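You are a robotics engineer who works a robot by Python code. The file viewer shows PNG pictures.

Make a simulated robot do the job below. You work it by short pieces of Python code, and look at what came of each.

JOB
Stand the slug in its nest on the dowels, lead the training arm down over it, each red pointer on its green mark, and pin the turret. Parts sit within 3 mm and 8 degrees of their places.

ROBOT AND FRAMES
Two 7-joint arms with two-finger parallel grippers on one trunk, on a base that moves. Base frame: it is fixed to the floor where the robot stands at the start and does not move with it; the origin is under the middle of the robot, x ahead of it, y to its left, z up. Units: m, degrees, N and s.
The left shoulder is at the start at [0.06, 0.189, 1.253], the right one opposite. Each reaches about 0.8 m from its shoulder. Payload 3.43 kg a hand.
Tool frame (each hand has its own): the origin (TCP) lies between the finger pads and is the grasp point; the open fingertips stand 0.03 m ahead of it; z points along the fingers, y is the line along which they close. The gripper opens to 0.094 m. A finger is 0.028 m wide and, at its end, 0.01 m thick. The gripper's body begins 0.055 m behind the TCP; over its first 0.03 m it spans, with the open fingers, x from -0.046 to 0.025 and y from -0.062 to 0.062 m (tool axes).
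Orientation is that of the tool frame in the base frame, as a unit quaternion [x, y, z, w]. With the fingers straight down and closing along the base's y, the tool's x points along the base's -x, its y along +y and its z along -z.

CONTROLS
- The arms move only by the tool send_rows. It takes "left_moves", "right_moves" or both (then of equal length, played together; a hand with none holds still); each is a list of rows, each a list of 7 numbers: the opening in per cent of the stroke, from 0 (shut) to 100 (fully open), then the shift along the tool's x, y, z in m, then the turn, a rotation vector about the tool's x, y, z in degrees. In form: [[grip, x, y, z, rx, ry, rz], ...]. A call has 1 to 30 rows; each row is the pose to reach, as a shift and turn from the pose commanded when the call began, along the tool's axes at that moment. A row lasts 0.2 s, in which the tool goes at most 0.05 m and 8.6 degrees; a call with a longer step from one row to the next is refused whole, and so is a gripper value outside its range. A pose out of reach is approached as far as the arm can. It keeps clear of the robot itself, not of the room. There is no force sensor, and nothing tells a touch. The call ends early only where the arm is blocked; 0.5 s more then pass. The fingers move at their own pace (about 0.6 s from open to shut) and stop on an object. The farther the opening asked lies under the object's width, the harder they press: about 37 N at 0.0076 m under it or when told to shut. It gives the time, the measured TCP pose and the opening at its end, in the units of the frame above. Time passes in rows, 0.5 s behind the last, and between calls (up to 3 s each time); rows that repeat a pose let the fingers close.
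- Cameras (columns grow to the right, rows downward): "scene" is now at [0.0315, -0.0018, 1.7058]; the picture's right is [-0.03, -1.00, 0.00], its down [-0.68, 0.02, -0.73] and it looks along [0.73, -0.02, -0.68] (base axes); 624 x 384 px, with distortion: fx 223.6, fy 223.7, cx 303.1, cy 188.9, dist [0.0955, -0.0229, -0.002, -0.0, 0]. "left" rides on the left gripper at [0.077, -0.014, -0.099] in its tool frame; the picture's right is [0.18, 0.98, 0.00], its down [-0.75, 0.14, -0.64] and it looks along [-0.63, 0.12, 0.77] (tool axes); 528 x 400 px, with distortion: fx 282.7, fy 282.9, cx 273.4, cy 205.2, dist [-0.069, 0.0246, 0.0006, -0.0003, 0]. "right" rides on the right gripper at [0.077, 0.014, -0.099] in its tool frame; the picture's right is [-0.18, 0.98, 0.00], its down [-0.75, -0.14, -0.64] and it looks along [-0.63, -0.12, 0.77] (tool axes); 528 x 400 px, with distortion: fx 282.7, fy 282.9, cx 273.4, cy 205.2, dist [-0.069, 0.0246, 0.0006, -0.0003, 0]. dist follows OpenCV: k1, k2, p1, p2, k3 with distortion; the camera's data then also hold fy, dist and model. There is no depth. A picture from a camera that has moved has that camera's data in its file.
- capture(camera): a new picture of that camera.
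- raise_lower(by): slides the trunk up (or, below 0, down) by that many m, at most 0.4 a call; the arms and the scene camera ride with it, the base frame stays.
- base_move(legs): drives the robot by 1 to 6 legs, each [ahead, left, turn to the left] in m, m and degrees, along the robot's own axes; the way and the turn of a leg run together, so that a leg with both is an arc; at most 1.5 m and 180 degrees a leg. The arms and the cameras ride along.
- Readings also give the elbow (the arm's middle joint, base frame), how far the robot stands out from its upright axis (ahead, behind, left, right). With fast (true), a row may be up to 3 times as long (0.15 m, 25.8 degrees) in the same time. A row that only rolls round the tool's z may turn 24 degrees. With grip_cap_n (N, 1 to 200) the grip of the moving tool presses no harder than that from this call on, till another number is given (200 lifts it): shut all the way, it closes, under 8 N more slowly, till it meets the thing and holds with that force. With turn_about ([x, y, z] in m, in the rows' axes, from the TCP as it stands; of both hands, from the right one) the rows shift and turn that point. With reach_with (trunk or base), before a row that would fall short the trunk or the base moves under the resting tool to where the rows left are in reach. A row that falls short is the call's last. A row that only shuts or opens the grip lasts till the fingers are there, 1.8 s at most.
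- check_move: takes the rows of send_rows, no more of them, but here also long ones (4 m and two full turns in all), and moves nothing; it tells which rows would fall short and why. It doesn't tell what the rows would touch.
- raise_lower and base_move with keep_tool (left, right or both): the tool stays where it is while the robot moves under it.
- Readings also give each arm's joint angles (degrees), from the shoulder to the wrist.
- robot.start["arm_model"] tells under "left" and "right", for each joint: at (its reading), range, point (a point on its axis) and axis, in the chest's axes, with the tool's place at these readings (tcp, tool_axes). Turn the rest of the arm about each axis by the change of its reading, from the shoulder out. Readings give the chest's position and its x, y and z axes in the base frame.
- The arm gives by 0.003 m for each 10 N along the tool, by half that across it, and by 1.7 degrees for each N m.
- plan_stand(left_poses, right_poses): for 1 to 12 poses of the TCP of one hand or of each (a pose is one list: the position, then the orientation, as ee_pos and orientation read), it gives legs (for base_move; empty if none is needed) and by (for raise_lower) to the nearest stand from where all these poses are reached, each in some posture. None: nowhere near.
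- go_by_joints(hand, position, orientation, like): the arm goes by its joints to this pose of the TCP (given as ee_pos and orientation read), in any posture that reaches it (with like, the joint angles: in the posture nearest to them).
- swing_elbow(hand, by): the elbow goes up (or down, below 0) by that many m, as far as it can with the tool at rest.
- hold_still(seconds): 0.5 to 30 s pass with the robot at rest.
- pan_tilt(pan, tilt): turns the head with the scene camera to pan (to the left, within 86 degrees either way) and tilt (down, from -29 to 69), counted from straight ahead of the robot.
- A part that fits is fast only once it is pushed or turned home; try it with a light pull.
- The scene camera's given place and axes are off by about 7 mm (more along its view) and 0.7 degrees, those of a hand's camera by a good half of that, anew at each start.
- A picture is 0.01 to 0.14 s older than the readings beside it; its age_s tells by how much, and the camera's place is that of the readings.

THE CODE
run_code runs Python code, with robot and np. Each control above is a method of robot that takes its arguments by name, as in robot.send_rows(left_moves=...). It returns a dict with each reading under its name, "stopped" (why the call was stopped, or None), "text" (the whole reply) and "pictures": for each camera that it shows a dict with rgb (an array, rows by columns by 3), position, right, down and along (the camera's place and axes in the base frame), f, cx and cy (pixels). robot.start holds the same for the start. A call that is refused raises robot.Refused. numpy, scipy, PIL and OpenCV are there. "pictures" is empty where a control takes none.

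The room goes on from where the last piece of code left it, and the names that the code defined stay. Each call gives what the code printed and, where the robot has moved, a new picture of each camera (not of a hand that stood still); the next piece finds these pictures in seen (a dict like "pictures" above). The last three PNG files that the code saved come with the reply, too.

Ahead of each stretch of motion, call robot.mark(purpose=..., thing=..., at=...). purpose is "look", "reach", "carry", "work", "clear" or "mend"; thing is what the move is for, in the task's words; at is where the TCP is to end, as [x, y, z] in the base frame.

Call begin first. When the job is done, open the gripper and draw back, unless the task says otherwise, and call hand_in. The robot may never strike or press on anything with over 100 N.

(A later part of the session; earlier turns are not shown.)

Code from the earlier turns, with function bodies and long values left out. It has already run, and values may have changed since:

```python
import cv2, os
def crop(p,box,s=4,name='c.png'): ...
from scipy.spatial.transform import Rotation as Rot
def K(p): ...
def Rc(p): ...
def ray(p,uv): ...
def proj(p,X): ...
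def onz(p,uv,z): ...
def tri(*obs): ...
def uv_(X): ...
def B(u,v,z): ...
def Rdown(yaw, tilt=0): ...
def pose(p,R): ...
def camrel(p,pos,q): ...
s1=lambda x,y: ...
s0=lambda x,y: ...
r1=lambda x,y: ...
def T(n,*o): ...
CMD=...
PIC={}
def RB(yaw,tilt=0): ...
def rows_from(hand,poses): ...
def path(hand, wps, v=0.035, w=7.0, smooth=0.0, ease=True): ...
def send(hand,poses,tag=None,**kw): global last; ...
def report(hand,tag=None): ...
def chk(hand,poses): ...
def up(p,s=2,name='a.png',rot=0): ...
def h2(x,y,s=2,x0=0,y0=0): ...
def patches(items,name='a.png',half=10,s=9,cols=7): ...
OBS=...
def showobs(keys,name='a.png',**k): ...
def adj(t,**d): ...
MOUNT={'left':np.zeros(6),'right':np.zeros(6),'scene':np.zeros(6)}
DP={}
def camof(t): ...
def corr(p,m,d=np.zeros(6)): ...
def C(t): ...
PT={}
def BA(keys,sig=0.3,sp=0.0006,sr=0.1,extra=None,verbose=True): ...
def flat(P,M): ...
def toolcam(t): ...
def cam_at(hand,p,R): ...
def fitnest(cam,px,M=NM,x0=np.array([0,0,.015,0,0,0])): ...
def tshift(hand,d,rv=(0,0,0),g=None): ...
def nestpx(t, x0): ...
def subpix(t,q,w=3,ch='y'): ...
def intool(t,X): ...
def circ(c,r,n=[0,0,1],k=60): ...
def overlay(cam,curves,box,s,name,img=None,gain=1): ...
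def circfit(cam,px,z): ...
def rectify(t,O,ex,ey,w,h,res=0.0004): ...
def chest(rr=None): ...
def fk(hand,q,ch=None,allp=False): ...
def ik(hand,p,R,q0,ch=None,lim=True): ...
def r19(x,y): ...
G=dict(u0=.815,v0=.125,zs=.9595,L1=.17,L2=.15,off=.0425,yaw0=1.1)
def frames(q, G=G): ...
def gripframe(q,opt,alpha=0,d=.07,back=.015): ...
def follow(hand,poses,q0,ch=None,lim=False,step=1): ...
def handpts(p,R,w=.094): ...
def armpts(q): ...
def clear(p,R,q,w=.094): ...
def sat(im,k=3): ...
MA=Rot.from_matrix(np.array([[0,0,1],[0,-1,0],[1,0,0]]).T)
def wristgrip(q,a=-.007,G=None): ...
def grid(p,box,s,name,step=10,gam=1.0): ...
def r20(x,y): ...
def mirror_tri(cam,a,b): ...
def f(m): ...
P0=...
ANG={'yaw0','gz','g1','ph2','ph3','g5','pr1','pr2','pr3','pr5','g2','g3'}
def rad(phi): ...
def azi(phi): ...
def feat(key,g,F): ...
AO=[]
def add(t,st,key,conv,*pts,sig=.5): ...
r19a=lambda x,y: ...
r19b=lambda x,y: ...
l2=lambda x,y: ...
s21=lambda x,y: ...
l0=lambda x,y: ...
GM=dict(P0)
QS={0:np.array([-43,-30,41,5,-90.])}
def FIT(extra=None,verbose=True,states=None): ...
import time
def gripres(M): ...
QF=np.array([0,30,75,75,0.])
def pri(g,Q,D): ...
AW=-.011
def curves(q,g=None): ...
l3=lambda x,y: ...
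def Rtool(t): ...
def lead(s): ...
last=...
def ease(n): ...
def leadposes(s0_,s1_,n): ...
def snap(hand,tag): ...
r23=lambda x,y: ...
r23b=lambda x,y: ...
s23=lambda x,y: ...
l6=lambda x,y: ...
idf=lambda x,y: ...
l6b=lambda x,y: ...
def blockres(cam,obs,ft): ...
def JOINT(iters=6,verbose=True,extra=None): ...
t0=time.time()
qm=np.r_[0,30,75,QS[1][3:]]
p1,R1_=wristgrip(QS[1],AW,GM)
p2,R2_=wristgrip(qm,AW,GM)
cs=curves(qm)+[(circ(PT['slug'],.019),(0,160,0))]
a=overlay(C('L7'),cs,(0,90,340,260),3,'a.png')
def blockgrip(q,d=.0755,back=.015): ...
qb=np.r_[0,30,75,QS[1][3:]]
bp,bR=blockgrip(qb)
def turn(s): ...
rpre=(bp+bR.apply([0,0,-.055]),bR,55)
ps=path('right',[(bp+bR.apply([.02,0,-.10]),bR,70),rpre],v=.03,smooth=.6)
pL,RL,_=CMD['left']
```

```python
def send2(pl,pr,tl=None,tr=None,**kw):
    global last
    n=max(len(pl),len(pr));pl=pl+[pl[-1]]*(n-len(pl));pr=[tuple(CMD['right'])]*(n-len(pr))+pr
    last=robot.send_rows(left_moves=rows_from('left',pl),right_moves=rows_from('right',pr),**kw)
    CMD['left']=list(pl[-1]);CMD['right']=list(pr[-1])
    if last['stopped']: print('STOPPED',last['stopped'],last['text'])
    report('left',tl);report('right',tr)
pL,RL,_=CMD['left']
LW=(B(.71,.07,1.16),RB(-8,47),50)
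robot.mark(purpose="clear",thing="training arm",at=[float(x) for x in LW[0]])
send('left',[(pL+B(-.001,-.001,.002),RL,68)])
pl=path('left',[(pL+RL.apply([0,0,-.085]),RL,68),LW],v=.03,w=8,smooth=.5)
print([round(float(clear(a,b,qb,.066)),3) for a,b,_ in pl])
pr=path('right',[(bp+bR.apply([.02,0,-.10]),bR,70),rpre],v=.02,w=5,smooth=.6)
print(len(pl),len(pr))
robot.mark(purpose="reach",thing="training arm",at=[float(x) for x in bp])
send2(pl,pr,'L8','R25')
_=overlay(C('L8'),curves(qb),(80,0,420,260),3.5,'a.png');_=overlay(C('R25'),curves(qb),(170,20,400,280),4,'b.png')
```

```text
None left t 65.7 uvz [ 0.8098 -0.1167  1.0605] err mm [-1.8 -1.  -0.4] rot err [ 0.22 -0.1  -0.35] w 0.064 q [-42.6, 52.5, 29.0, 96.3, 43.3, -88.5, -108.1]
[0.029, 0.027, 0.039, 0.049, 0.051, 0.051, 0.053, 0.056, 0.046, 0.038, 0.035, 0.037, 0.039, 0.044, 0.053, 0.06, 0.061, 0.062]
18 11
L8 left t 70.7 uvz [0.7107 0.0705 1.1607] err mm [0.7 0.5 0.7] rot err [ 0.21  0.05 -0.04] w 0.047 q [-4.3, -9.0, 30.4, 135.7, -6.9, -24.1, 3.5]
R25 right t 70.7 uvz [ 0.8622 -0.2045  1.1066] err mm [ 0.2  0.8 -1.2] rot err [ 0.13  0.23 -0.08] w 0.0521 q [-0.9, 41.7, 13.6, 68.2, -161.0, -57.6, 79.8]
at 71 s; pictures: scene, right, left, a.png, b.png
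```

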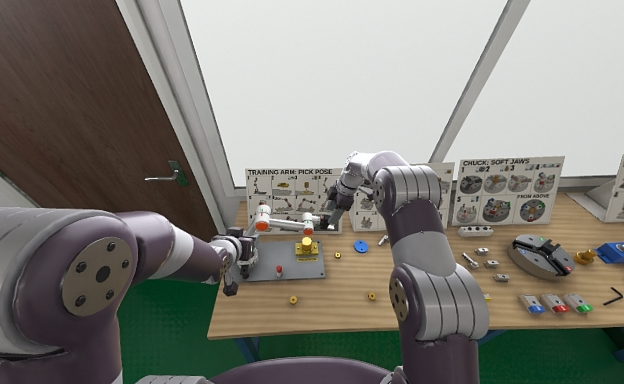

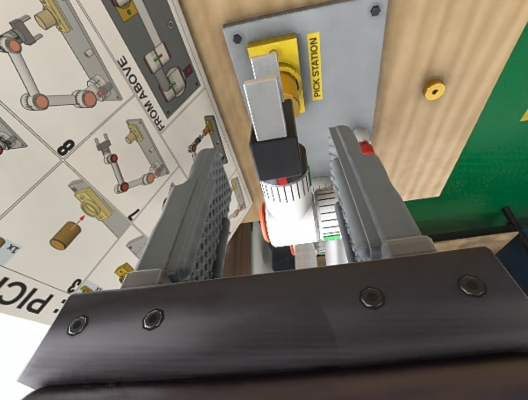

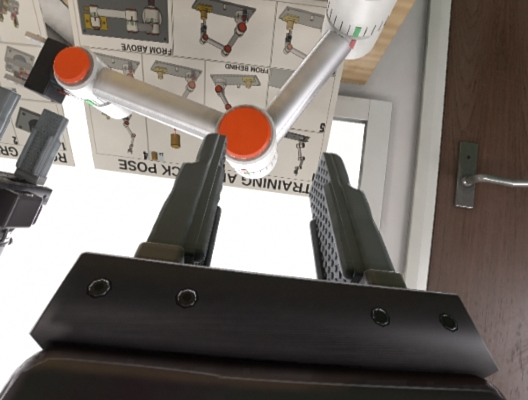

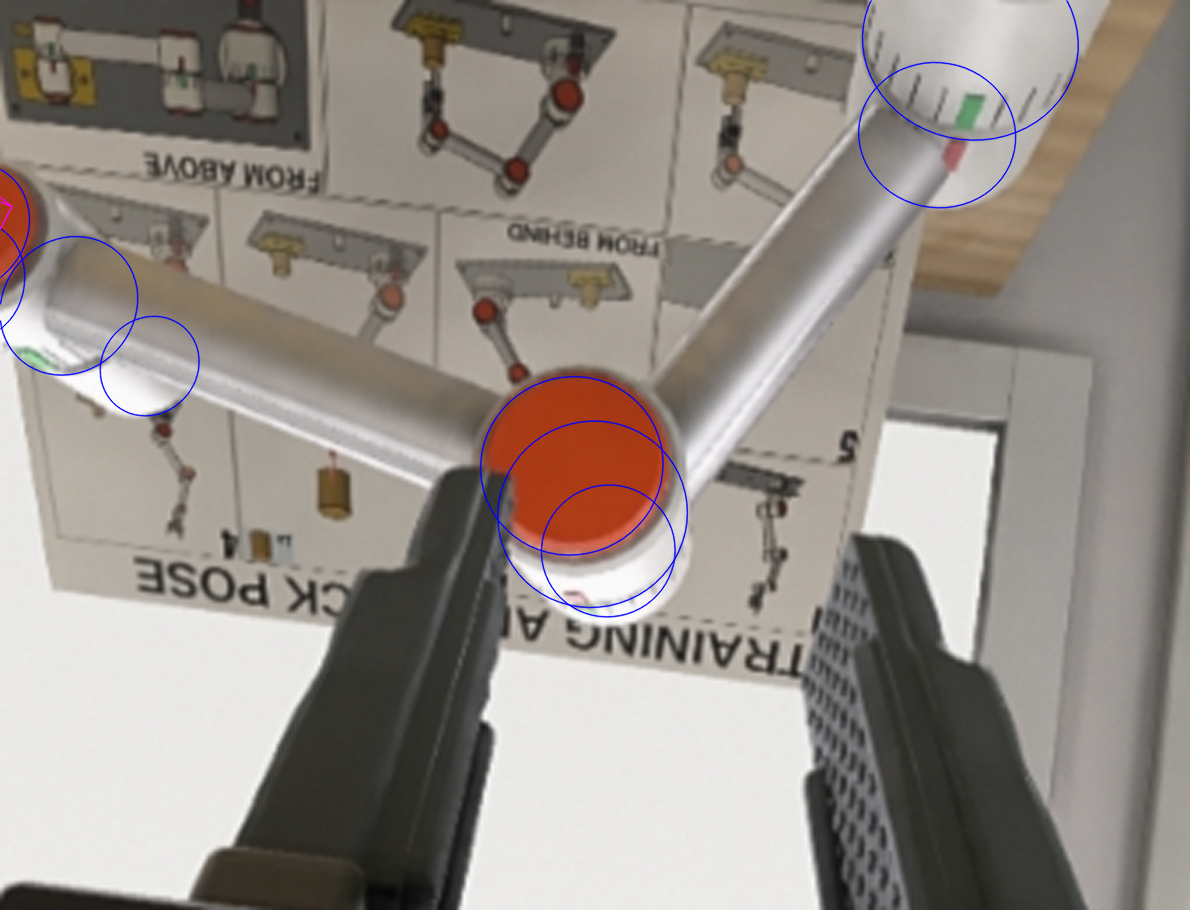

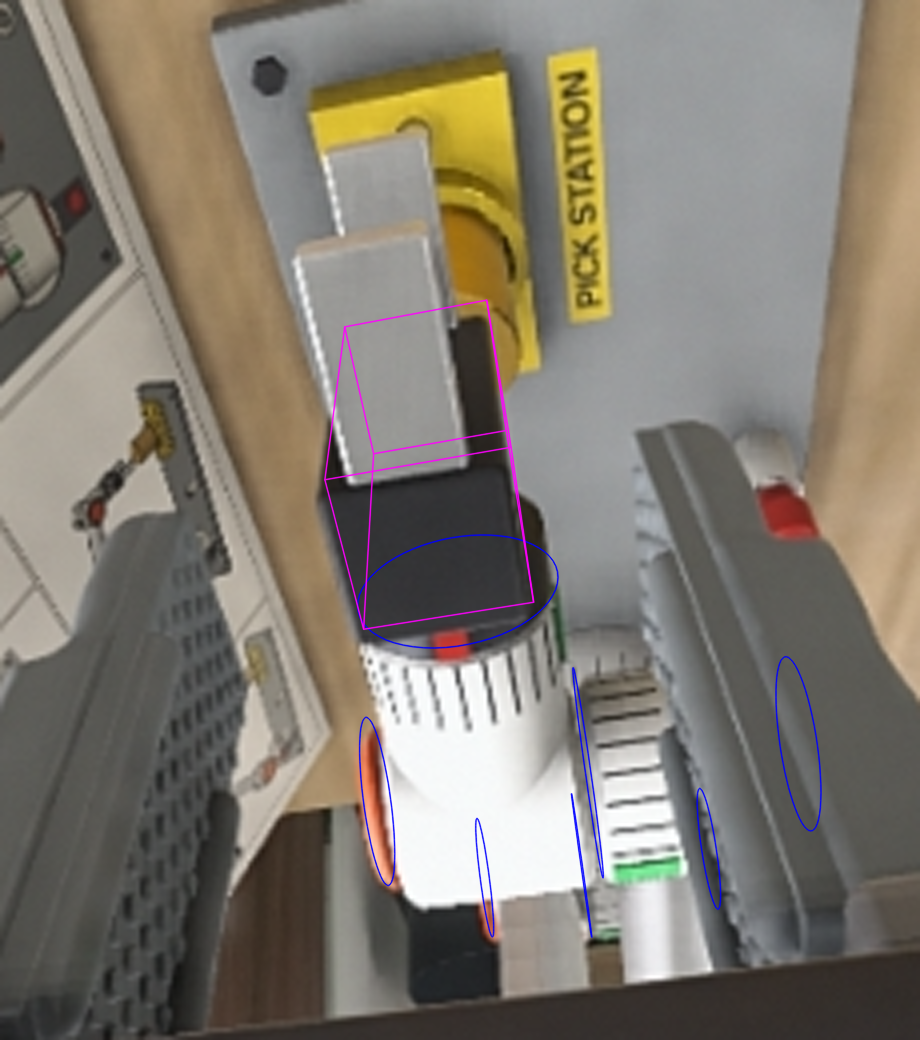

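```python
grid(PIC['R25'],(230,60,350,255),6,'a.png')
grid(PIC['L8'],(318,0,400,70),12,'b.png')
grid(PIC['L8'],(20,30,290,185),5,'c.png')
```

```text
at 71 s; pictures: a.png, b.png, c.png
```

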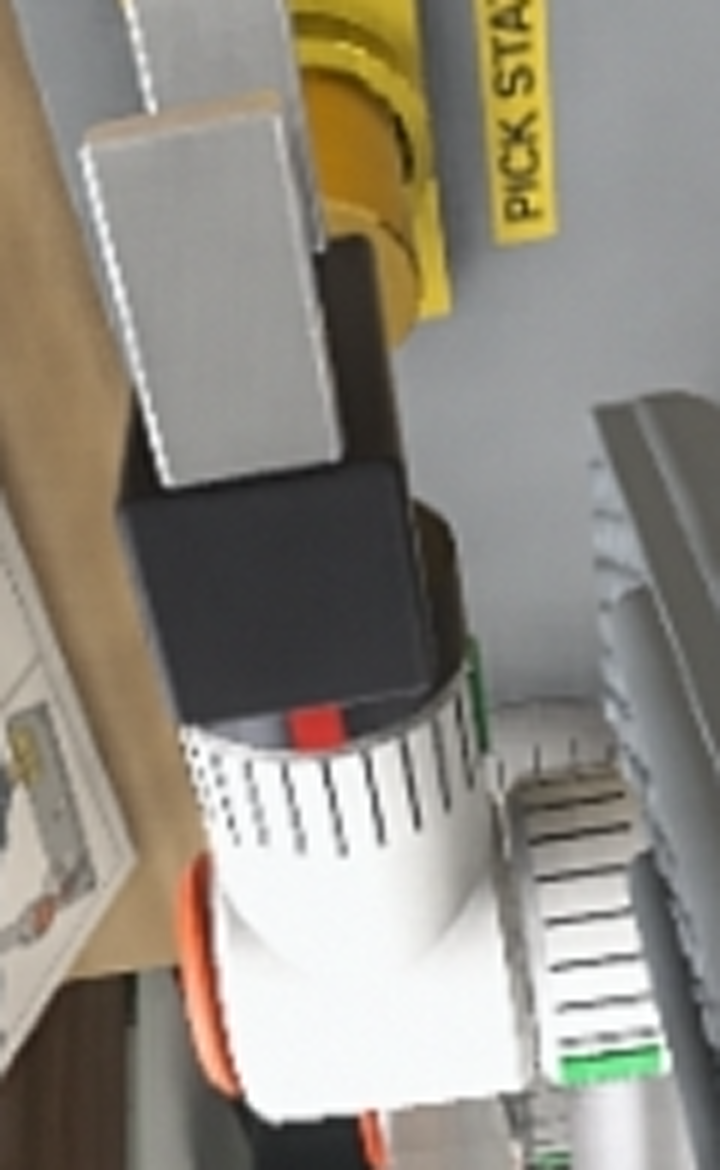

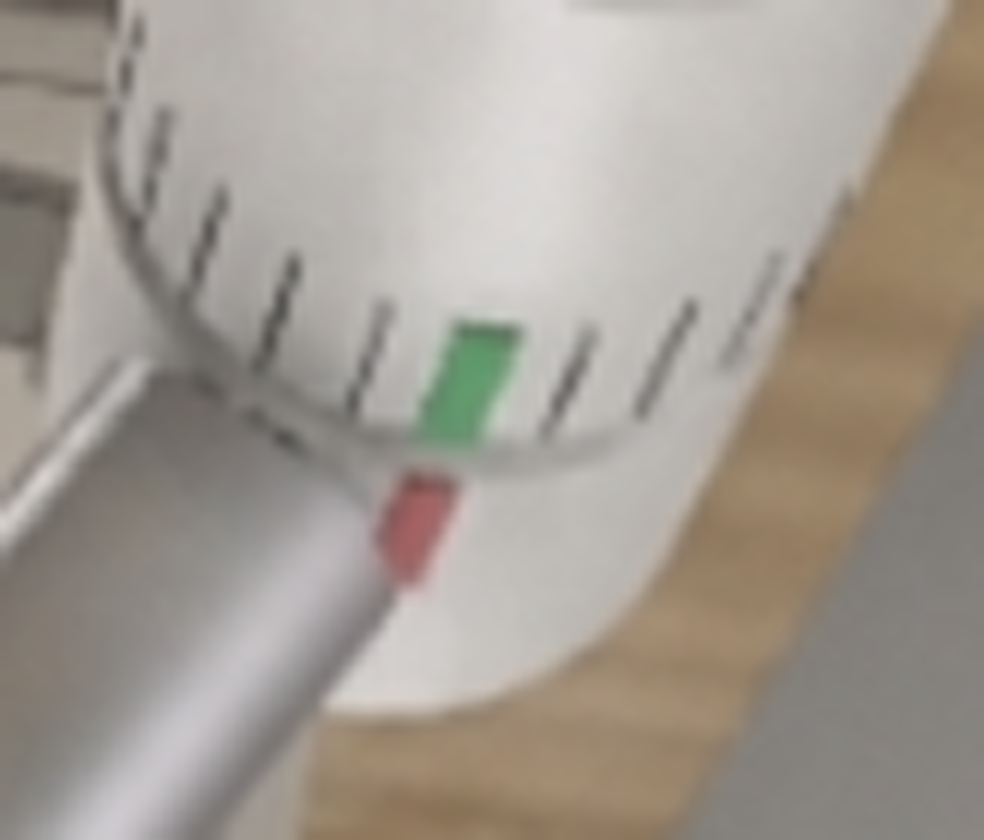

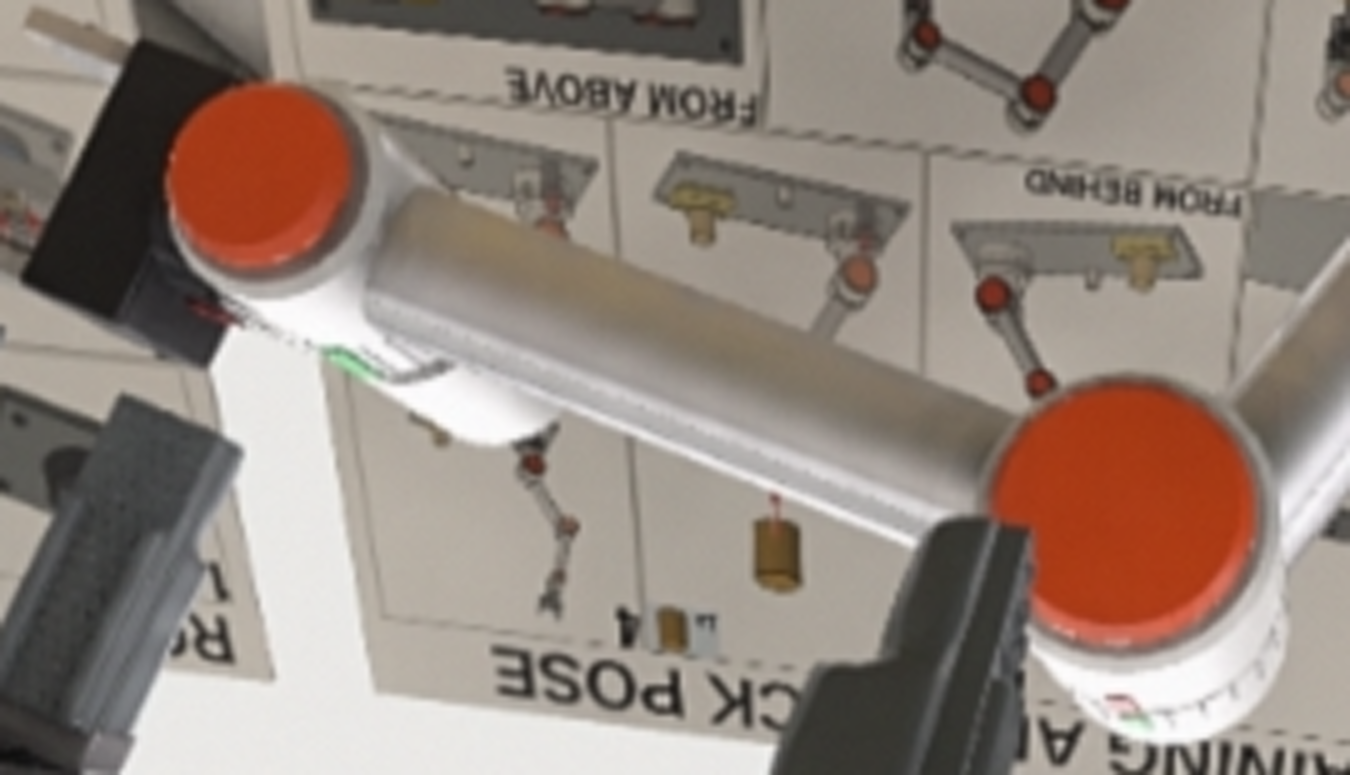

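```python
r25=lambda x,y:h2(x,y,6,230,60);l8=lambda x,y:h2(x,y,12,318,0);l8b=lambda x,y:h2(x,y,5,20,30)
QS[2]=qb.copy()
for k,q in {(-1,1,1):(116,508),(-1,-1,1):(405,461),(-1,-1,0):(433,692),(-1,1,0):(176,727),(1,-1,1):(372,235)}.items(): add('R25',2,('blk',*k),r25,q,sig=.8)
add('R25',2,('tip',-1),r25,(180,120),sig=1)
for i,q in enumerate([(438,772),(409,790),(375,801),(335,806),(293,806),(255,802)]): add('R25',2,('tick5',-3-i),r25,q)
for i,q in enumerate([(607,1035),(603,1002),(596,962),(590,917),(584,872),(581,833),(577,800)]): add('R25',2,('tick3',-4+i),r25,q)
add('R25',2,('hous',3),r25,(290,1120),(500,1093))
add('R25',2,('seam5',),r25,(240,748),(370,748),(440,708))
for n in ('lbB','lbF'): add('R25',2,('W',n),idf,subpix('R25',proj(C('R25'),PT[n])[0],3),sig=.35)
add('R25',2,('W','sBR'),lambda x,y:h2(x,y,4,170,20),(268,79),sig=.7)
add('R25',2,('W','wL'),idf,(435.3,91),sig=.7)
for i,q in enumerate([(754,310),(667,360),(570,382),(468,385),(370,362),(278,312),(206,245),(157,162)]): add('L8',2,('tick1',i-3),l8,q,sig=.4 if i!=3 else .7)
add('L8',2,('red1',),l8,(416,532),sig=.5)
add('L8',2,('hous',1),l8,(935,20),(800,300),(690,520),(118,10))
add('L8',2,('cap',2,'n'),l8b,(1117,503));add('L8',2,('cap',3,'n'),l8b,(251,167))
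add('L8',2,('fore',),l8b,(480,205),(980,405),(600,425),(900,543),sig=.7)
for k,q in {(1,-1,1):(140,38),(-1,-1,1):(22,278),(-1,-1,0):(113,320),(-1,1,0):(205,368)}.items(): add('L8',2,('blk',*k),l8b,q,sig=.8)
JOINT()
F=frames(QS[2],GM);print(uv_(F[4][0]-frames(QF,GM)[4][0])*1000)
bp,bR=blockgrip(QS[2]);d=intool('R25',bp);rv=(Rtool('R25').inv()*bR).as_rotvec(degrees=True);print(d,rv)
```

```text
cost 239 it 4 step 0.02
  big L3 ('tip', 1) -3.4
state 0 [-44.98 -30.01  45.17  -0.09 -89.84] [0.27 0.24 0.39 0.3  0.44]
state 1 [ -0.11  29.15  74.47   0.8  -89.55] [0.19 0.23 0.34 0.51 0.75]
state 2 [  0.07  29.8   75.28   0.36 -90.06] [0.17 0.17 0.26 0.35 0.42]
u0 820.3(0.6), v0 125.4(0.5), yaw0 1.1(0.1), zs 955.0(0.6), L1 170.1(0.4), L2 159.6(0.4), off 35.9(0.5), rb 42.0(0.3), zt 884.9(0.8), gz 45.0(0.5), rt 64.1(0.5), ztab 903.0(0.9), zpost 893.2(0.9), zr 899.3(1.2), r1 30.0(0.1), s1 19.2(0.5), t1 9.5(0.4), g1 -0.1(0.3), c1n -33.5(1.2), c1f 60.1(0.8), ru 16.0(0.2), au 38.3(0.4), r2 25.1(0.3), s2 18.7(0.5), t2 27.0(0.7), c2n -22.3(0.9), c2f 60.7(0.9), rf 13.6(0.1), af 0.0(0.4), ph2 -29.4(1.5), r3 20.1(0.1), s3 17.8(0.5), t3 9.2(0.4), c3n -22.0(0.6), c3f 58.8(0.9), ph3 -29.5(0.5), r4 17.0(0.1), h4 44.9(0.2), t4 37.6(0.2), g5 -0.9(0.5), bx 28.2(0.2), by 12.3(0.1), bz0 58.5(0.3), bz1 82.1(0.3), fx 25.6(0.5), fz 113.3(0.5), pr1 -30.6(0.9), pr2 -104.2(2.7), pr5 -6.6(6.8), k1 28.0(0.8), k2 9.2(1.6), k5 52.0(1.5)
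L1 [0.2 0.3 0.2] [-0.01 -0.04  0.02] | L2 [0.8 0.3 0. ] [-0.01  0.    0.06] | L3 [-0.4 -0.7  1.1] [0.01 0.03 0.02] | L6 [-0.3  0.8 -0.7] [0.03 0.08 0.01] | L8 [0.2 0.6 0.8] [-0.02 -0.04 -0.01] | R0 [0.4 0.2 0.4] [ 0.03 -0.07  0.03] | R1 [ 0.5 -0.2 -0. ] [-0.02 -0.07  0.03] | R11 [0.5 0.6 0.2] [ 0.03 -0.01 -0.03] | R16 [ 0.1 -0.2  0.1] [-0.    0.04  0.01] | R19 [-0.2 -0.1 -0.8] [-0.06  0.02 -0.02] | R2 [-0.5  0.2  0.5] [0.03 0.05 0.  ] | R20 [-0.2  0.2 -0.1] [ 0.03 -0.01 -0.02] | R23 [ 0.2  0.3 -0.3] [-0.01 -0.01  0.01] | R25 [-0.6 -1.4 -0.3] [-0.05 -0.01 -0.  ] | R3 [-0.2 -0.1 -0.5] [-0.02 -0.1   0.03] | R4 [-0.5 -0.5  0.5] [-0.   -0.03  0.01] | R6 [ 0.3 -0.5 -0.7] [-0.03 -0.01  0.03] | R7 [-0.1  0.4 -0.1] [0.01 0.02 0.02] | S0 [-0. -0.  0.] [ 0.04  0.   -0.1 ] | S1 [ 0.1 -0.  -0. ] [-0.01 -0.02  0.  ] | S21 [-0.   0.1  0.2] [-0.   -0.05  0.06] | S23 [ 0.  -0.3 -0.4] [ 0.   -0.03  0.03] | 
[ 0.0788 -0.013  -0.0971] [ 0.0719  0.012  -0.0935] [array([0.0127, 0.0011, 0.0303]), array([-0.0128,  0.0004,  0.0281])] misc [ 0.   0.1 -0.6  0.3  0.5 -0.3 -0.4  0.1 -0.6 -0.2  0.2  0.  -0.7  2.1
 -0.4 -1. ]
{'lbF': array([ 0.8112, -0.1563,  0.8627]), 'dL': array([ 0.8605, -0.0772,  0.8807]), 'dR': array([ 0.8615, -0.1497,  0.8808]), 'slug': array([ 0.861 , -0.1123,  0.9243])}
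[0.2697 0.6218 0.0928]
[-0.001  -0.0006  0.0539] [-0.3442  0.5095 -0.1264]
at 71 s; pictures: none, as the robot has not moved
```

```python
DG=.077
bp,bR=blockgrip(QS[2],DG);d=intool('R25',bp)
a=tshift('right',d,rv,g=44)
send('right',path('right',[a],v=.018)+[a,(a[0],a[1],0),(a[0],a[1],0)],'R26')
offR=bp-CMD['right'][0];rofR=bR.inv()*CMD['right'][1];print(uv_(offR),rofR.as_rotvec(degrees=True))
_=overlay(C('R26'),curves(QS[2]),(170,20,400,280),4,'b.png')
qb=QS[2].copy()
def turn(s):
    sm=lambda k:(lambda k:k*k*(3-2*k))(np.clip(k,0,1))
    return np.r_[qb[:3]+(QF[:3]-qb[:3])*s,qb[3]+(75-qb[3])*s,qb[4]*(1-sm((s-.08)/.84))]
def turnposes(s0_,s1_,n):
    out=[]
    for s in s0_+(s1_-s0_)*ease(n):
        p_,R_=blockgrip(turn(s),DG);out.append((p_-offR,R_*rofR,0))
    return out
chk('right',turnposes(0,1,30))
```

```text
R26 right t 72.9 uvz [ 0.8609 -0.1909  1.0535] err mm [-1.9  0.2 -2.3] rot err [ 0.16 -0.   -0.21] w 0.03 q [-2.7, 46.2, 15.9, 67.3, -160.0, -51.7, 79.4]
[-0.0002  0.0004 -0.0007] [ 0.215   0.0798 -0.0493]
every row is in reach
at 73 s; pictures: scene, right, b.png
```

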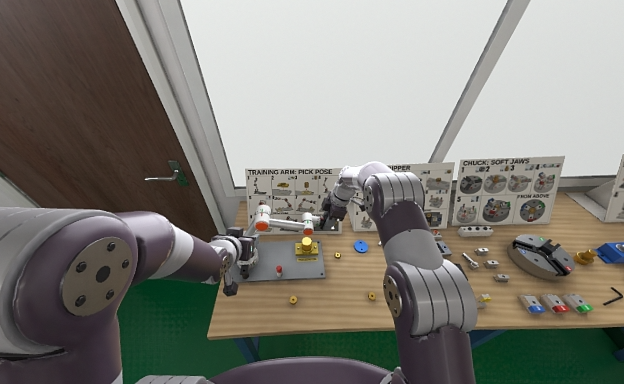

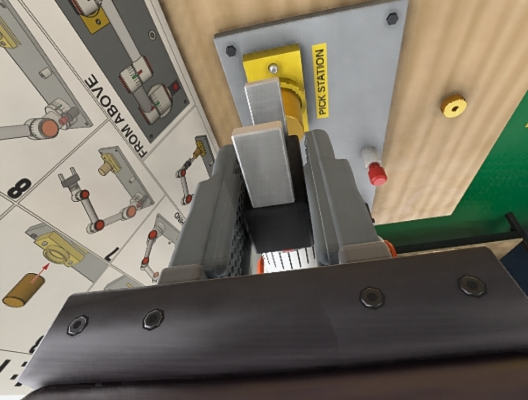

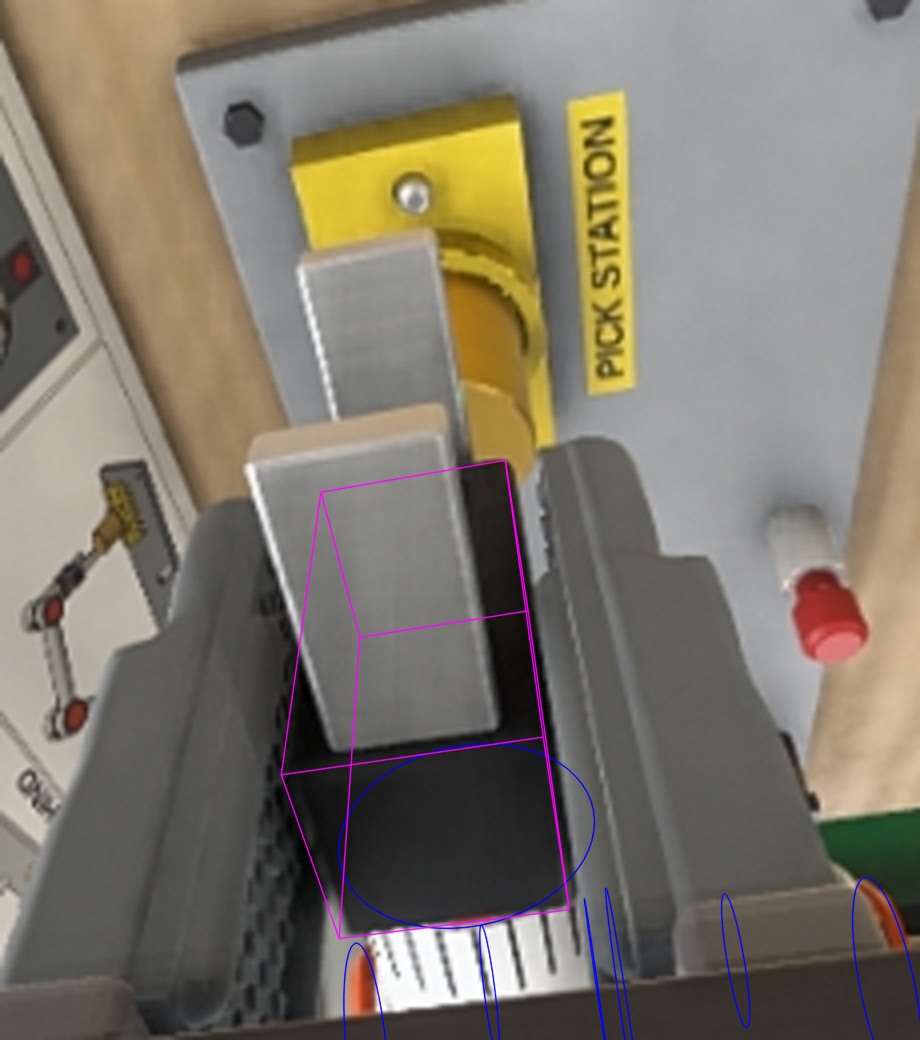

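```python
robot.mark(purpose="mend",thing="training arm",at=[float(x) for x in blockgrip(qb,.0795,.021)[0]])
p,R,_=CMD['right'];a=tshift('right',[.0025,0,-.006],g=40)
send('right',[(p,R,40),a,a,(a[0],a[1],0),(a[0],a[1],0)],'R27')
_=overlay(C('R27'),curves(QS[2]),(170,20,400,280),4,'b.png')
```

```text
R27 right t 74.6 uvz [ 0.8623 -0.1937  1.0606] err mm [-0.6  1.4 -0.3] rot err [ 0.18  0.16 -0.19] w 0.03 q [-2.3, 45.9, 15.6, 67.2, -160.2, -52.5, 79.3]
at 75 s; pictures: scene, right, b.png
```

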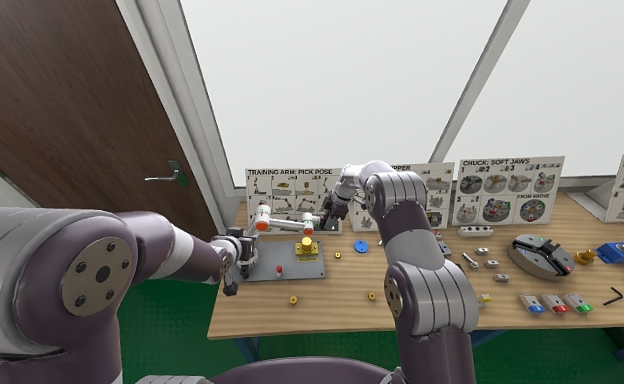

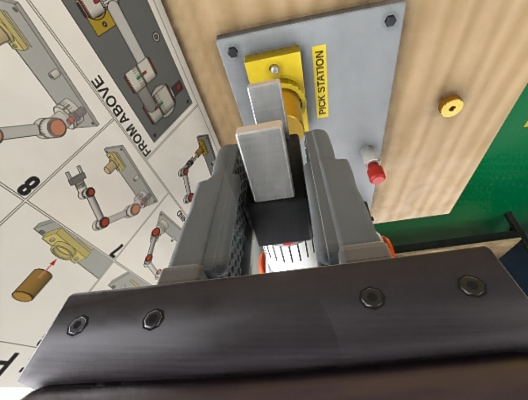

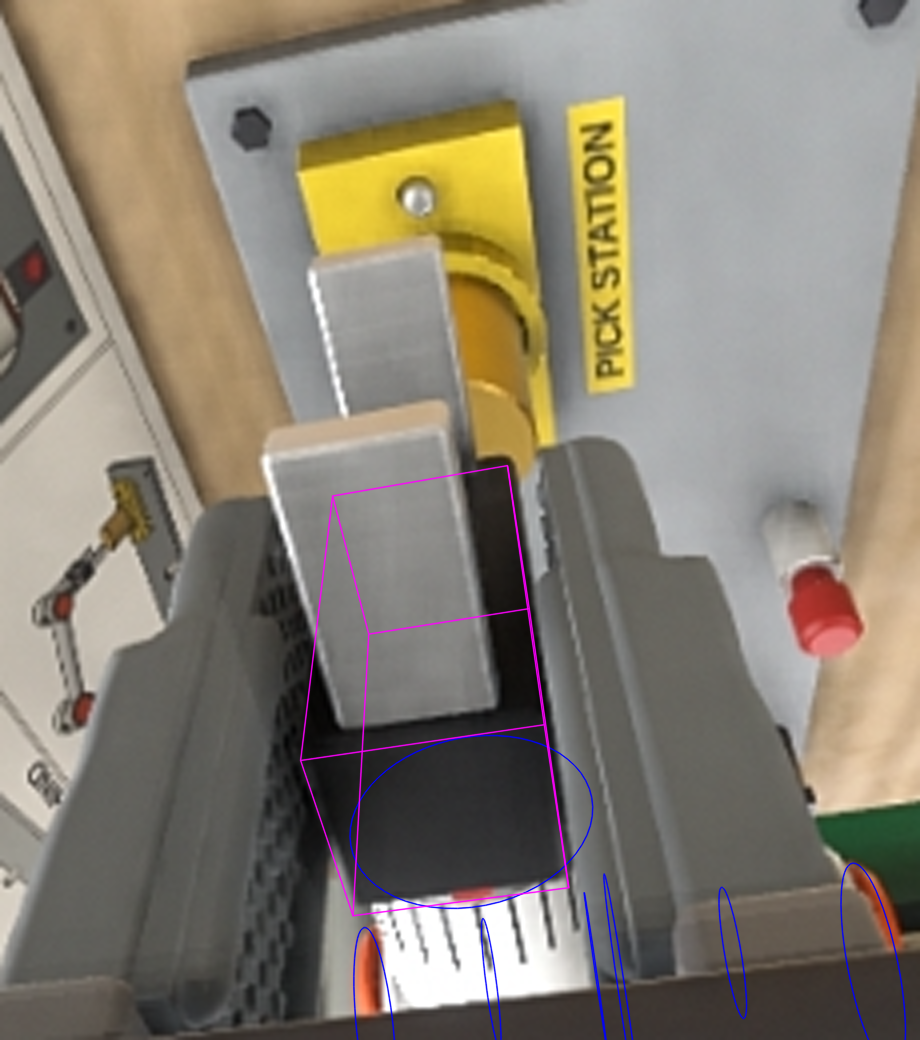

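```python
DG=.0793;BK=.0203
offR=B(.001,0,0);rofR=Rot.identity()
def turnposes(s0_,s1_,n):
    out=[];p0,R0_=blockgrip(turn(s0_),DG,BK);e0=CMD['right'][0]-(p0-offR);r0=(R0_.inv()*CMD['right'][1]).as_rotvec()
    for k in ease(n):
        p_,R_=blockgrip(turn(s0_+(s1_-s0_)*k),DG,BK);out.append((p_-offR+e0*(1-k),R_*Rot.from_rotvec(r0*(1-k)),0))
    print('start offset',np.round(uv_(e0)*1000,1));return out
robot.mark(purpose="work",thing="training arm",at=[float(x) for x in blockgrip(QF,DG,BK)[0]])
send('right',turnposes(0,.36,10),'R28')
snap('left','L9')
a=PIC['R27']['rgb'][60:290,190:370];b=PIC['R28']['rgb'][60:290,190:370]
up({'rgb':np.hstack([a,b])},3.5,'a.png')
_=overlay(C('L9'),curves(turn(.36)),(0,0,400,200),3.5,'b.png')
```

```text
start offset [ 1.2 -0.8  1.4]
R28 right t 76.9 uvz [ 0.8548 -0.1848  1.0215] err mm [ 1.5 -0.8  0. ] rot err [ 0.11 -0.13 -0.06] w 0.03 q [6.0, 35.0, 40.7, 75.0, -94.6, -41.7, 18.1]
at 77 s; pictures: scene, right, a.png, b.png
```

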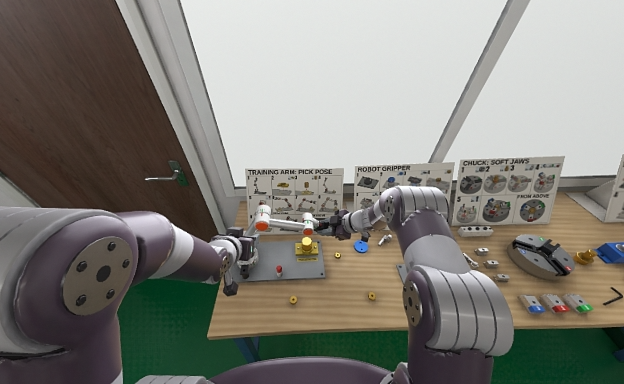

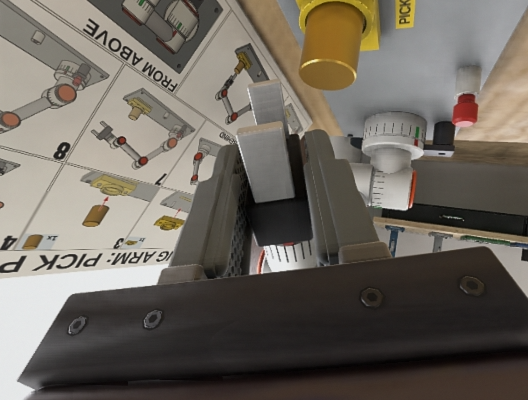

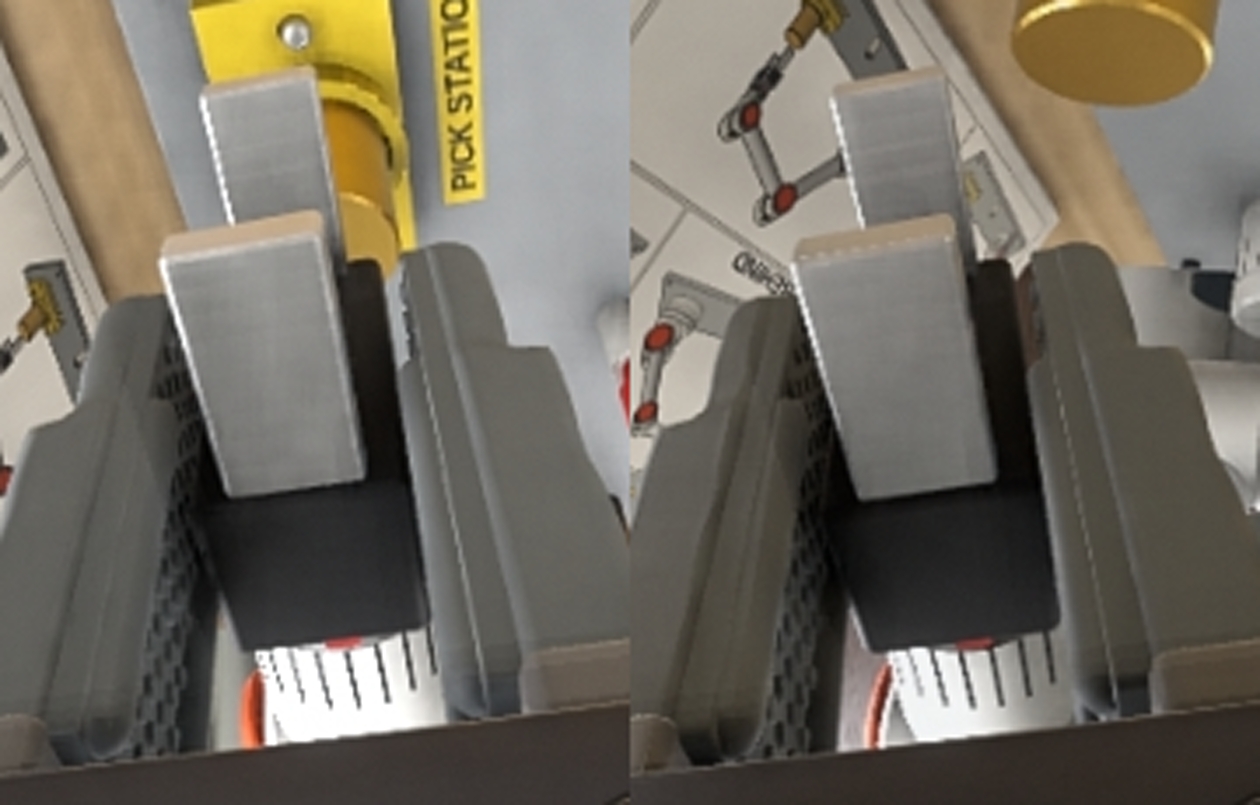

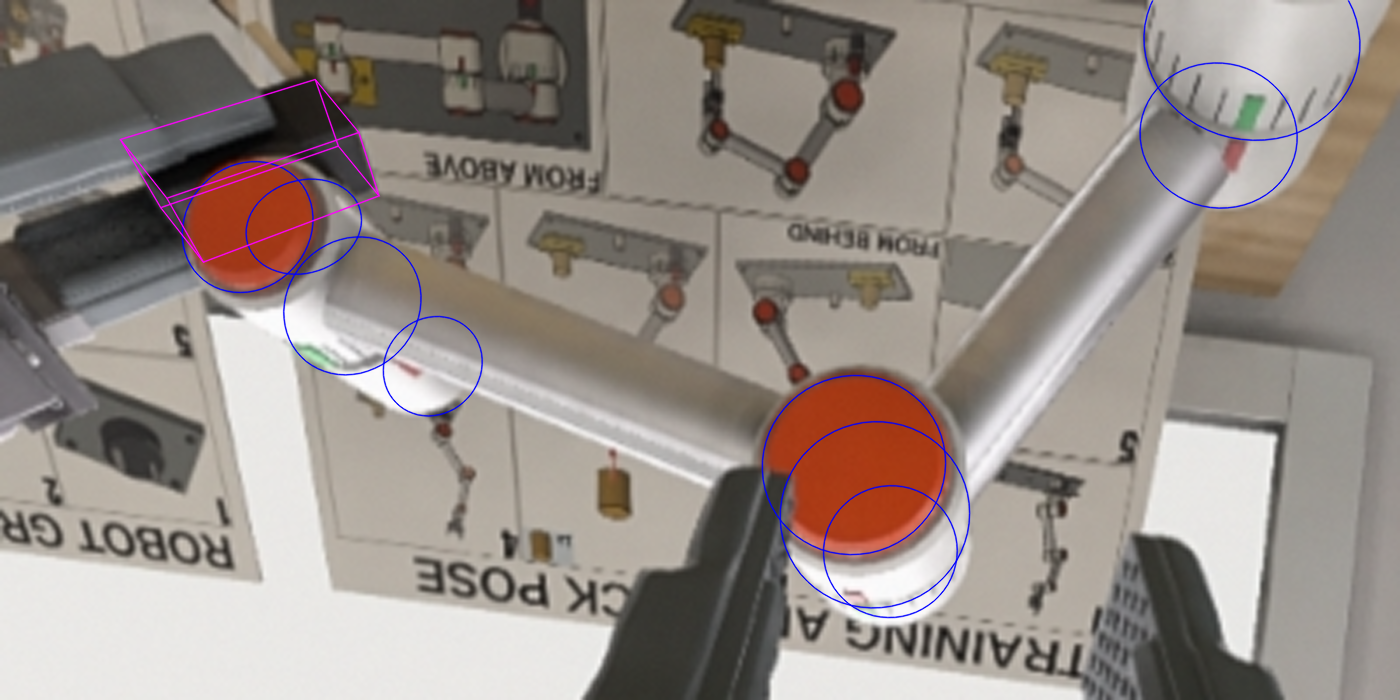

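```python
for s in np.linspace(.5,1,6):
    p_,R_=blockgrip(turn(s),DG,BK);H=np.array([uv_(x) for x in handpts(p_,R_,.03)]);Hc=H[-8:]
    print(round(s,1),'camera box',Hc.min(0),Hc.max(0),'rest low',H[:-8,2].min().round(3))
print('pin',uv_(tri((C('R26'),h2(835,642,4,170,20)),(C('R1'),r1(1098,290)),(C('L1'),h2(371,487)))[0]))
```

```text
0.5 camera box [ 0.7336 -0.3279  0.9465] [ 0.8157 -0.2363  1.0315] rest low 0.969
0.6 camera box [ 0.7156 -0.295   0.9139] [ 0.7902 -0.2004  0.9942] rest low 0.961
0.7 camera box [ 0.7088 -0.2521  0.891 ] [ 0.772  -0.1611  0.9628] rest low 0.948
0.8 camera box [ 0.7094 -0.2086  0.8792] [ 0.7617 -0.1252  0.9416] rest low 0.945
0.9 camera box [ 0.7111 -0.1745  0.8767] [ 0.7577 -0.0983  0.9304] rest low 0.949
1.0 camera box [ 0.7108 -0.1509  0.8797] [ 0.7572 -0.0801  0.9247] rest low 0.957
pin [ 0.7559 -0.0047  0.9094]
at 77 s; pictures: none, as the robot has not moved
```

```python
send('right',turnposes(.36,1,18),'R29')
snap('left','L10');snap('scene','S29')
cs=curves(QF)+[(circ(PT['slug'],.019),(0,160,0))]
_=overlay(C('R29'),cs,(170,0,400,290),4,'a.png')
_=overlay(C('L10'),cs,(0,0,400,200),3.5,'b.png')
```

```text
start offset [0. 0. 0.]
R29 right t 80.8 uvz [ 0.8391 -0.1149  0.9811] err mm [-0.3 -1.4 -0.6] rot err [ 0.26  0.13 -0.28] w 0.03 q [-29.2, 46.6, 73.8, 49.9, 29.0, -81.4, -4.4]
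at 81 s; pictures: scene, right, a.png, b.png
```

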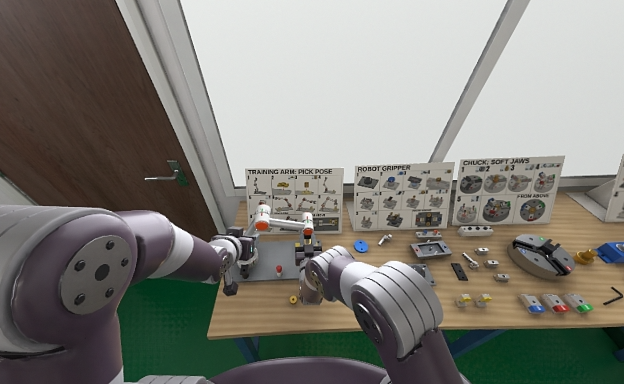

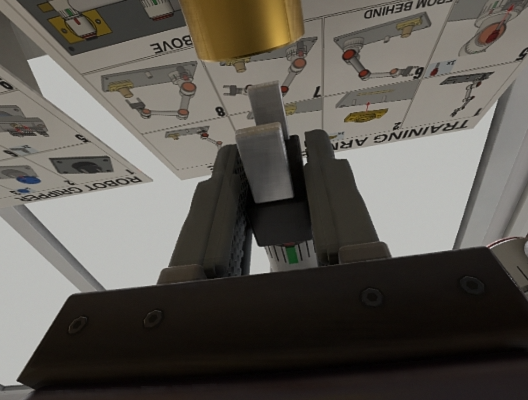

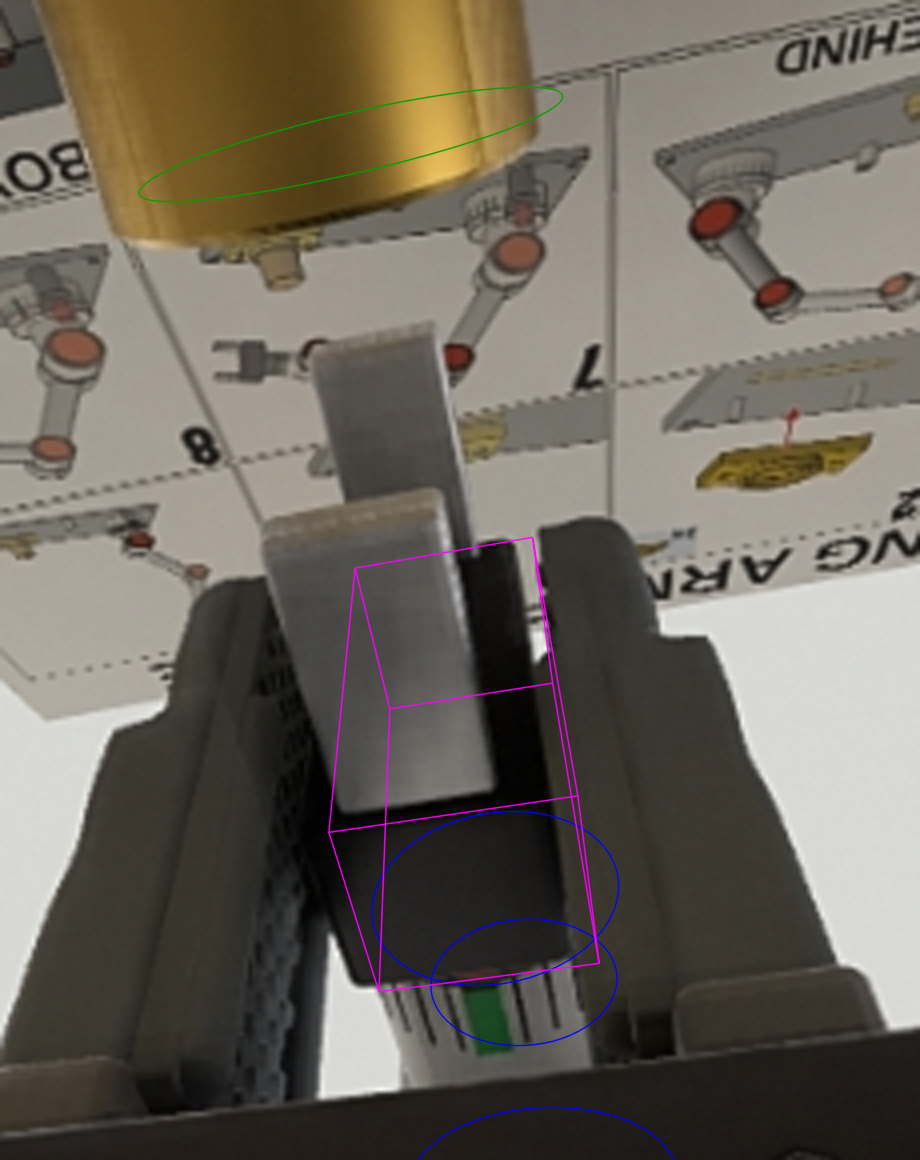

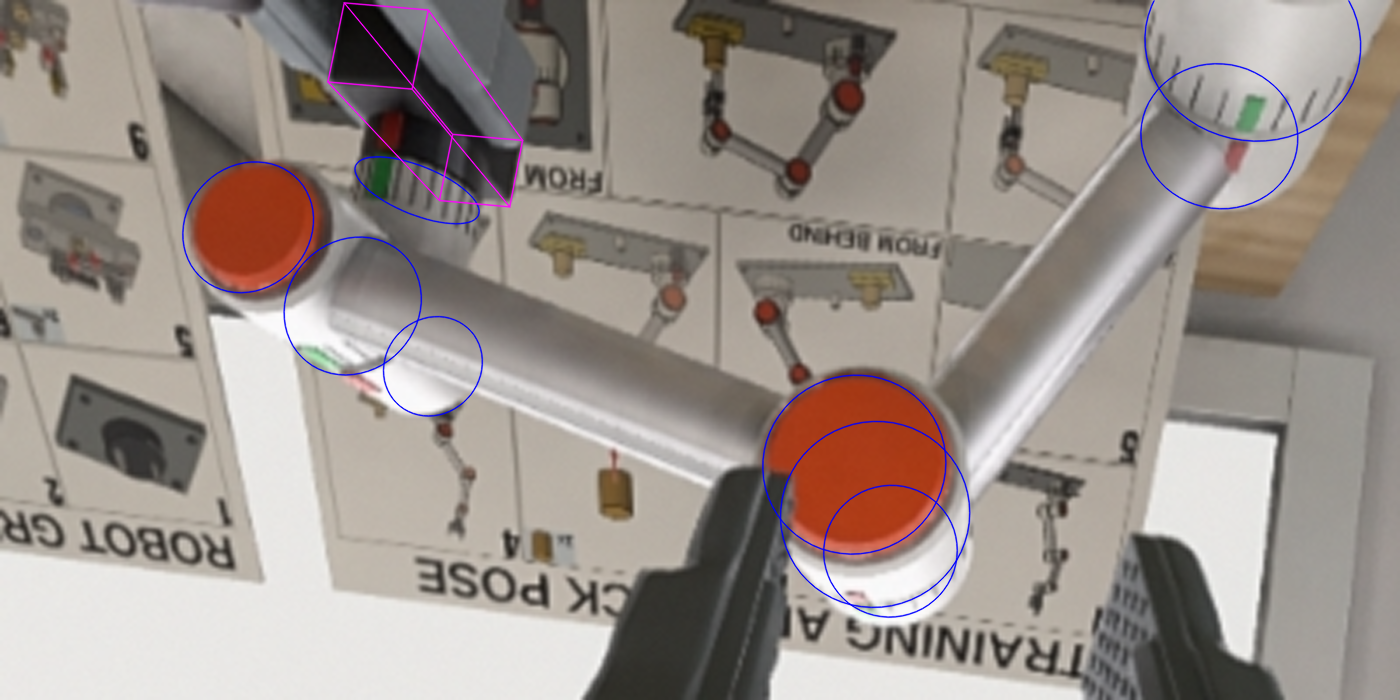

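```python
grid(PIC['R29'],(175,0,335,280),5,'a.png',gam=.6)
grid(PIC['L10'],(40,0,170,130),9,'b.png',gam=.8)
grid(PIC['L10'],(205,95,290,185),10,'c.png',gam=1.6)
```

```text
at 81 s; pictures: a.png, b.png, c.png
```

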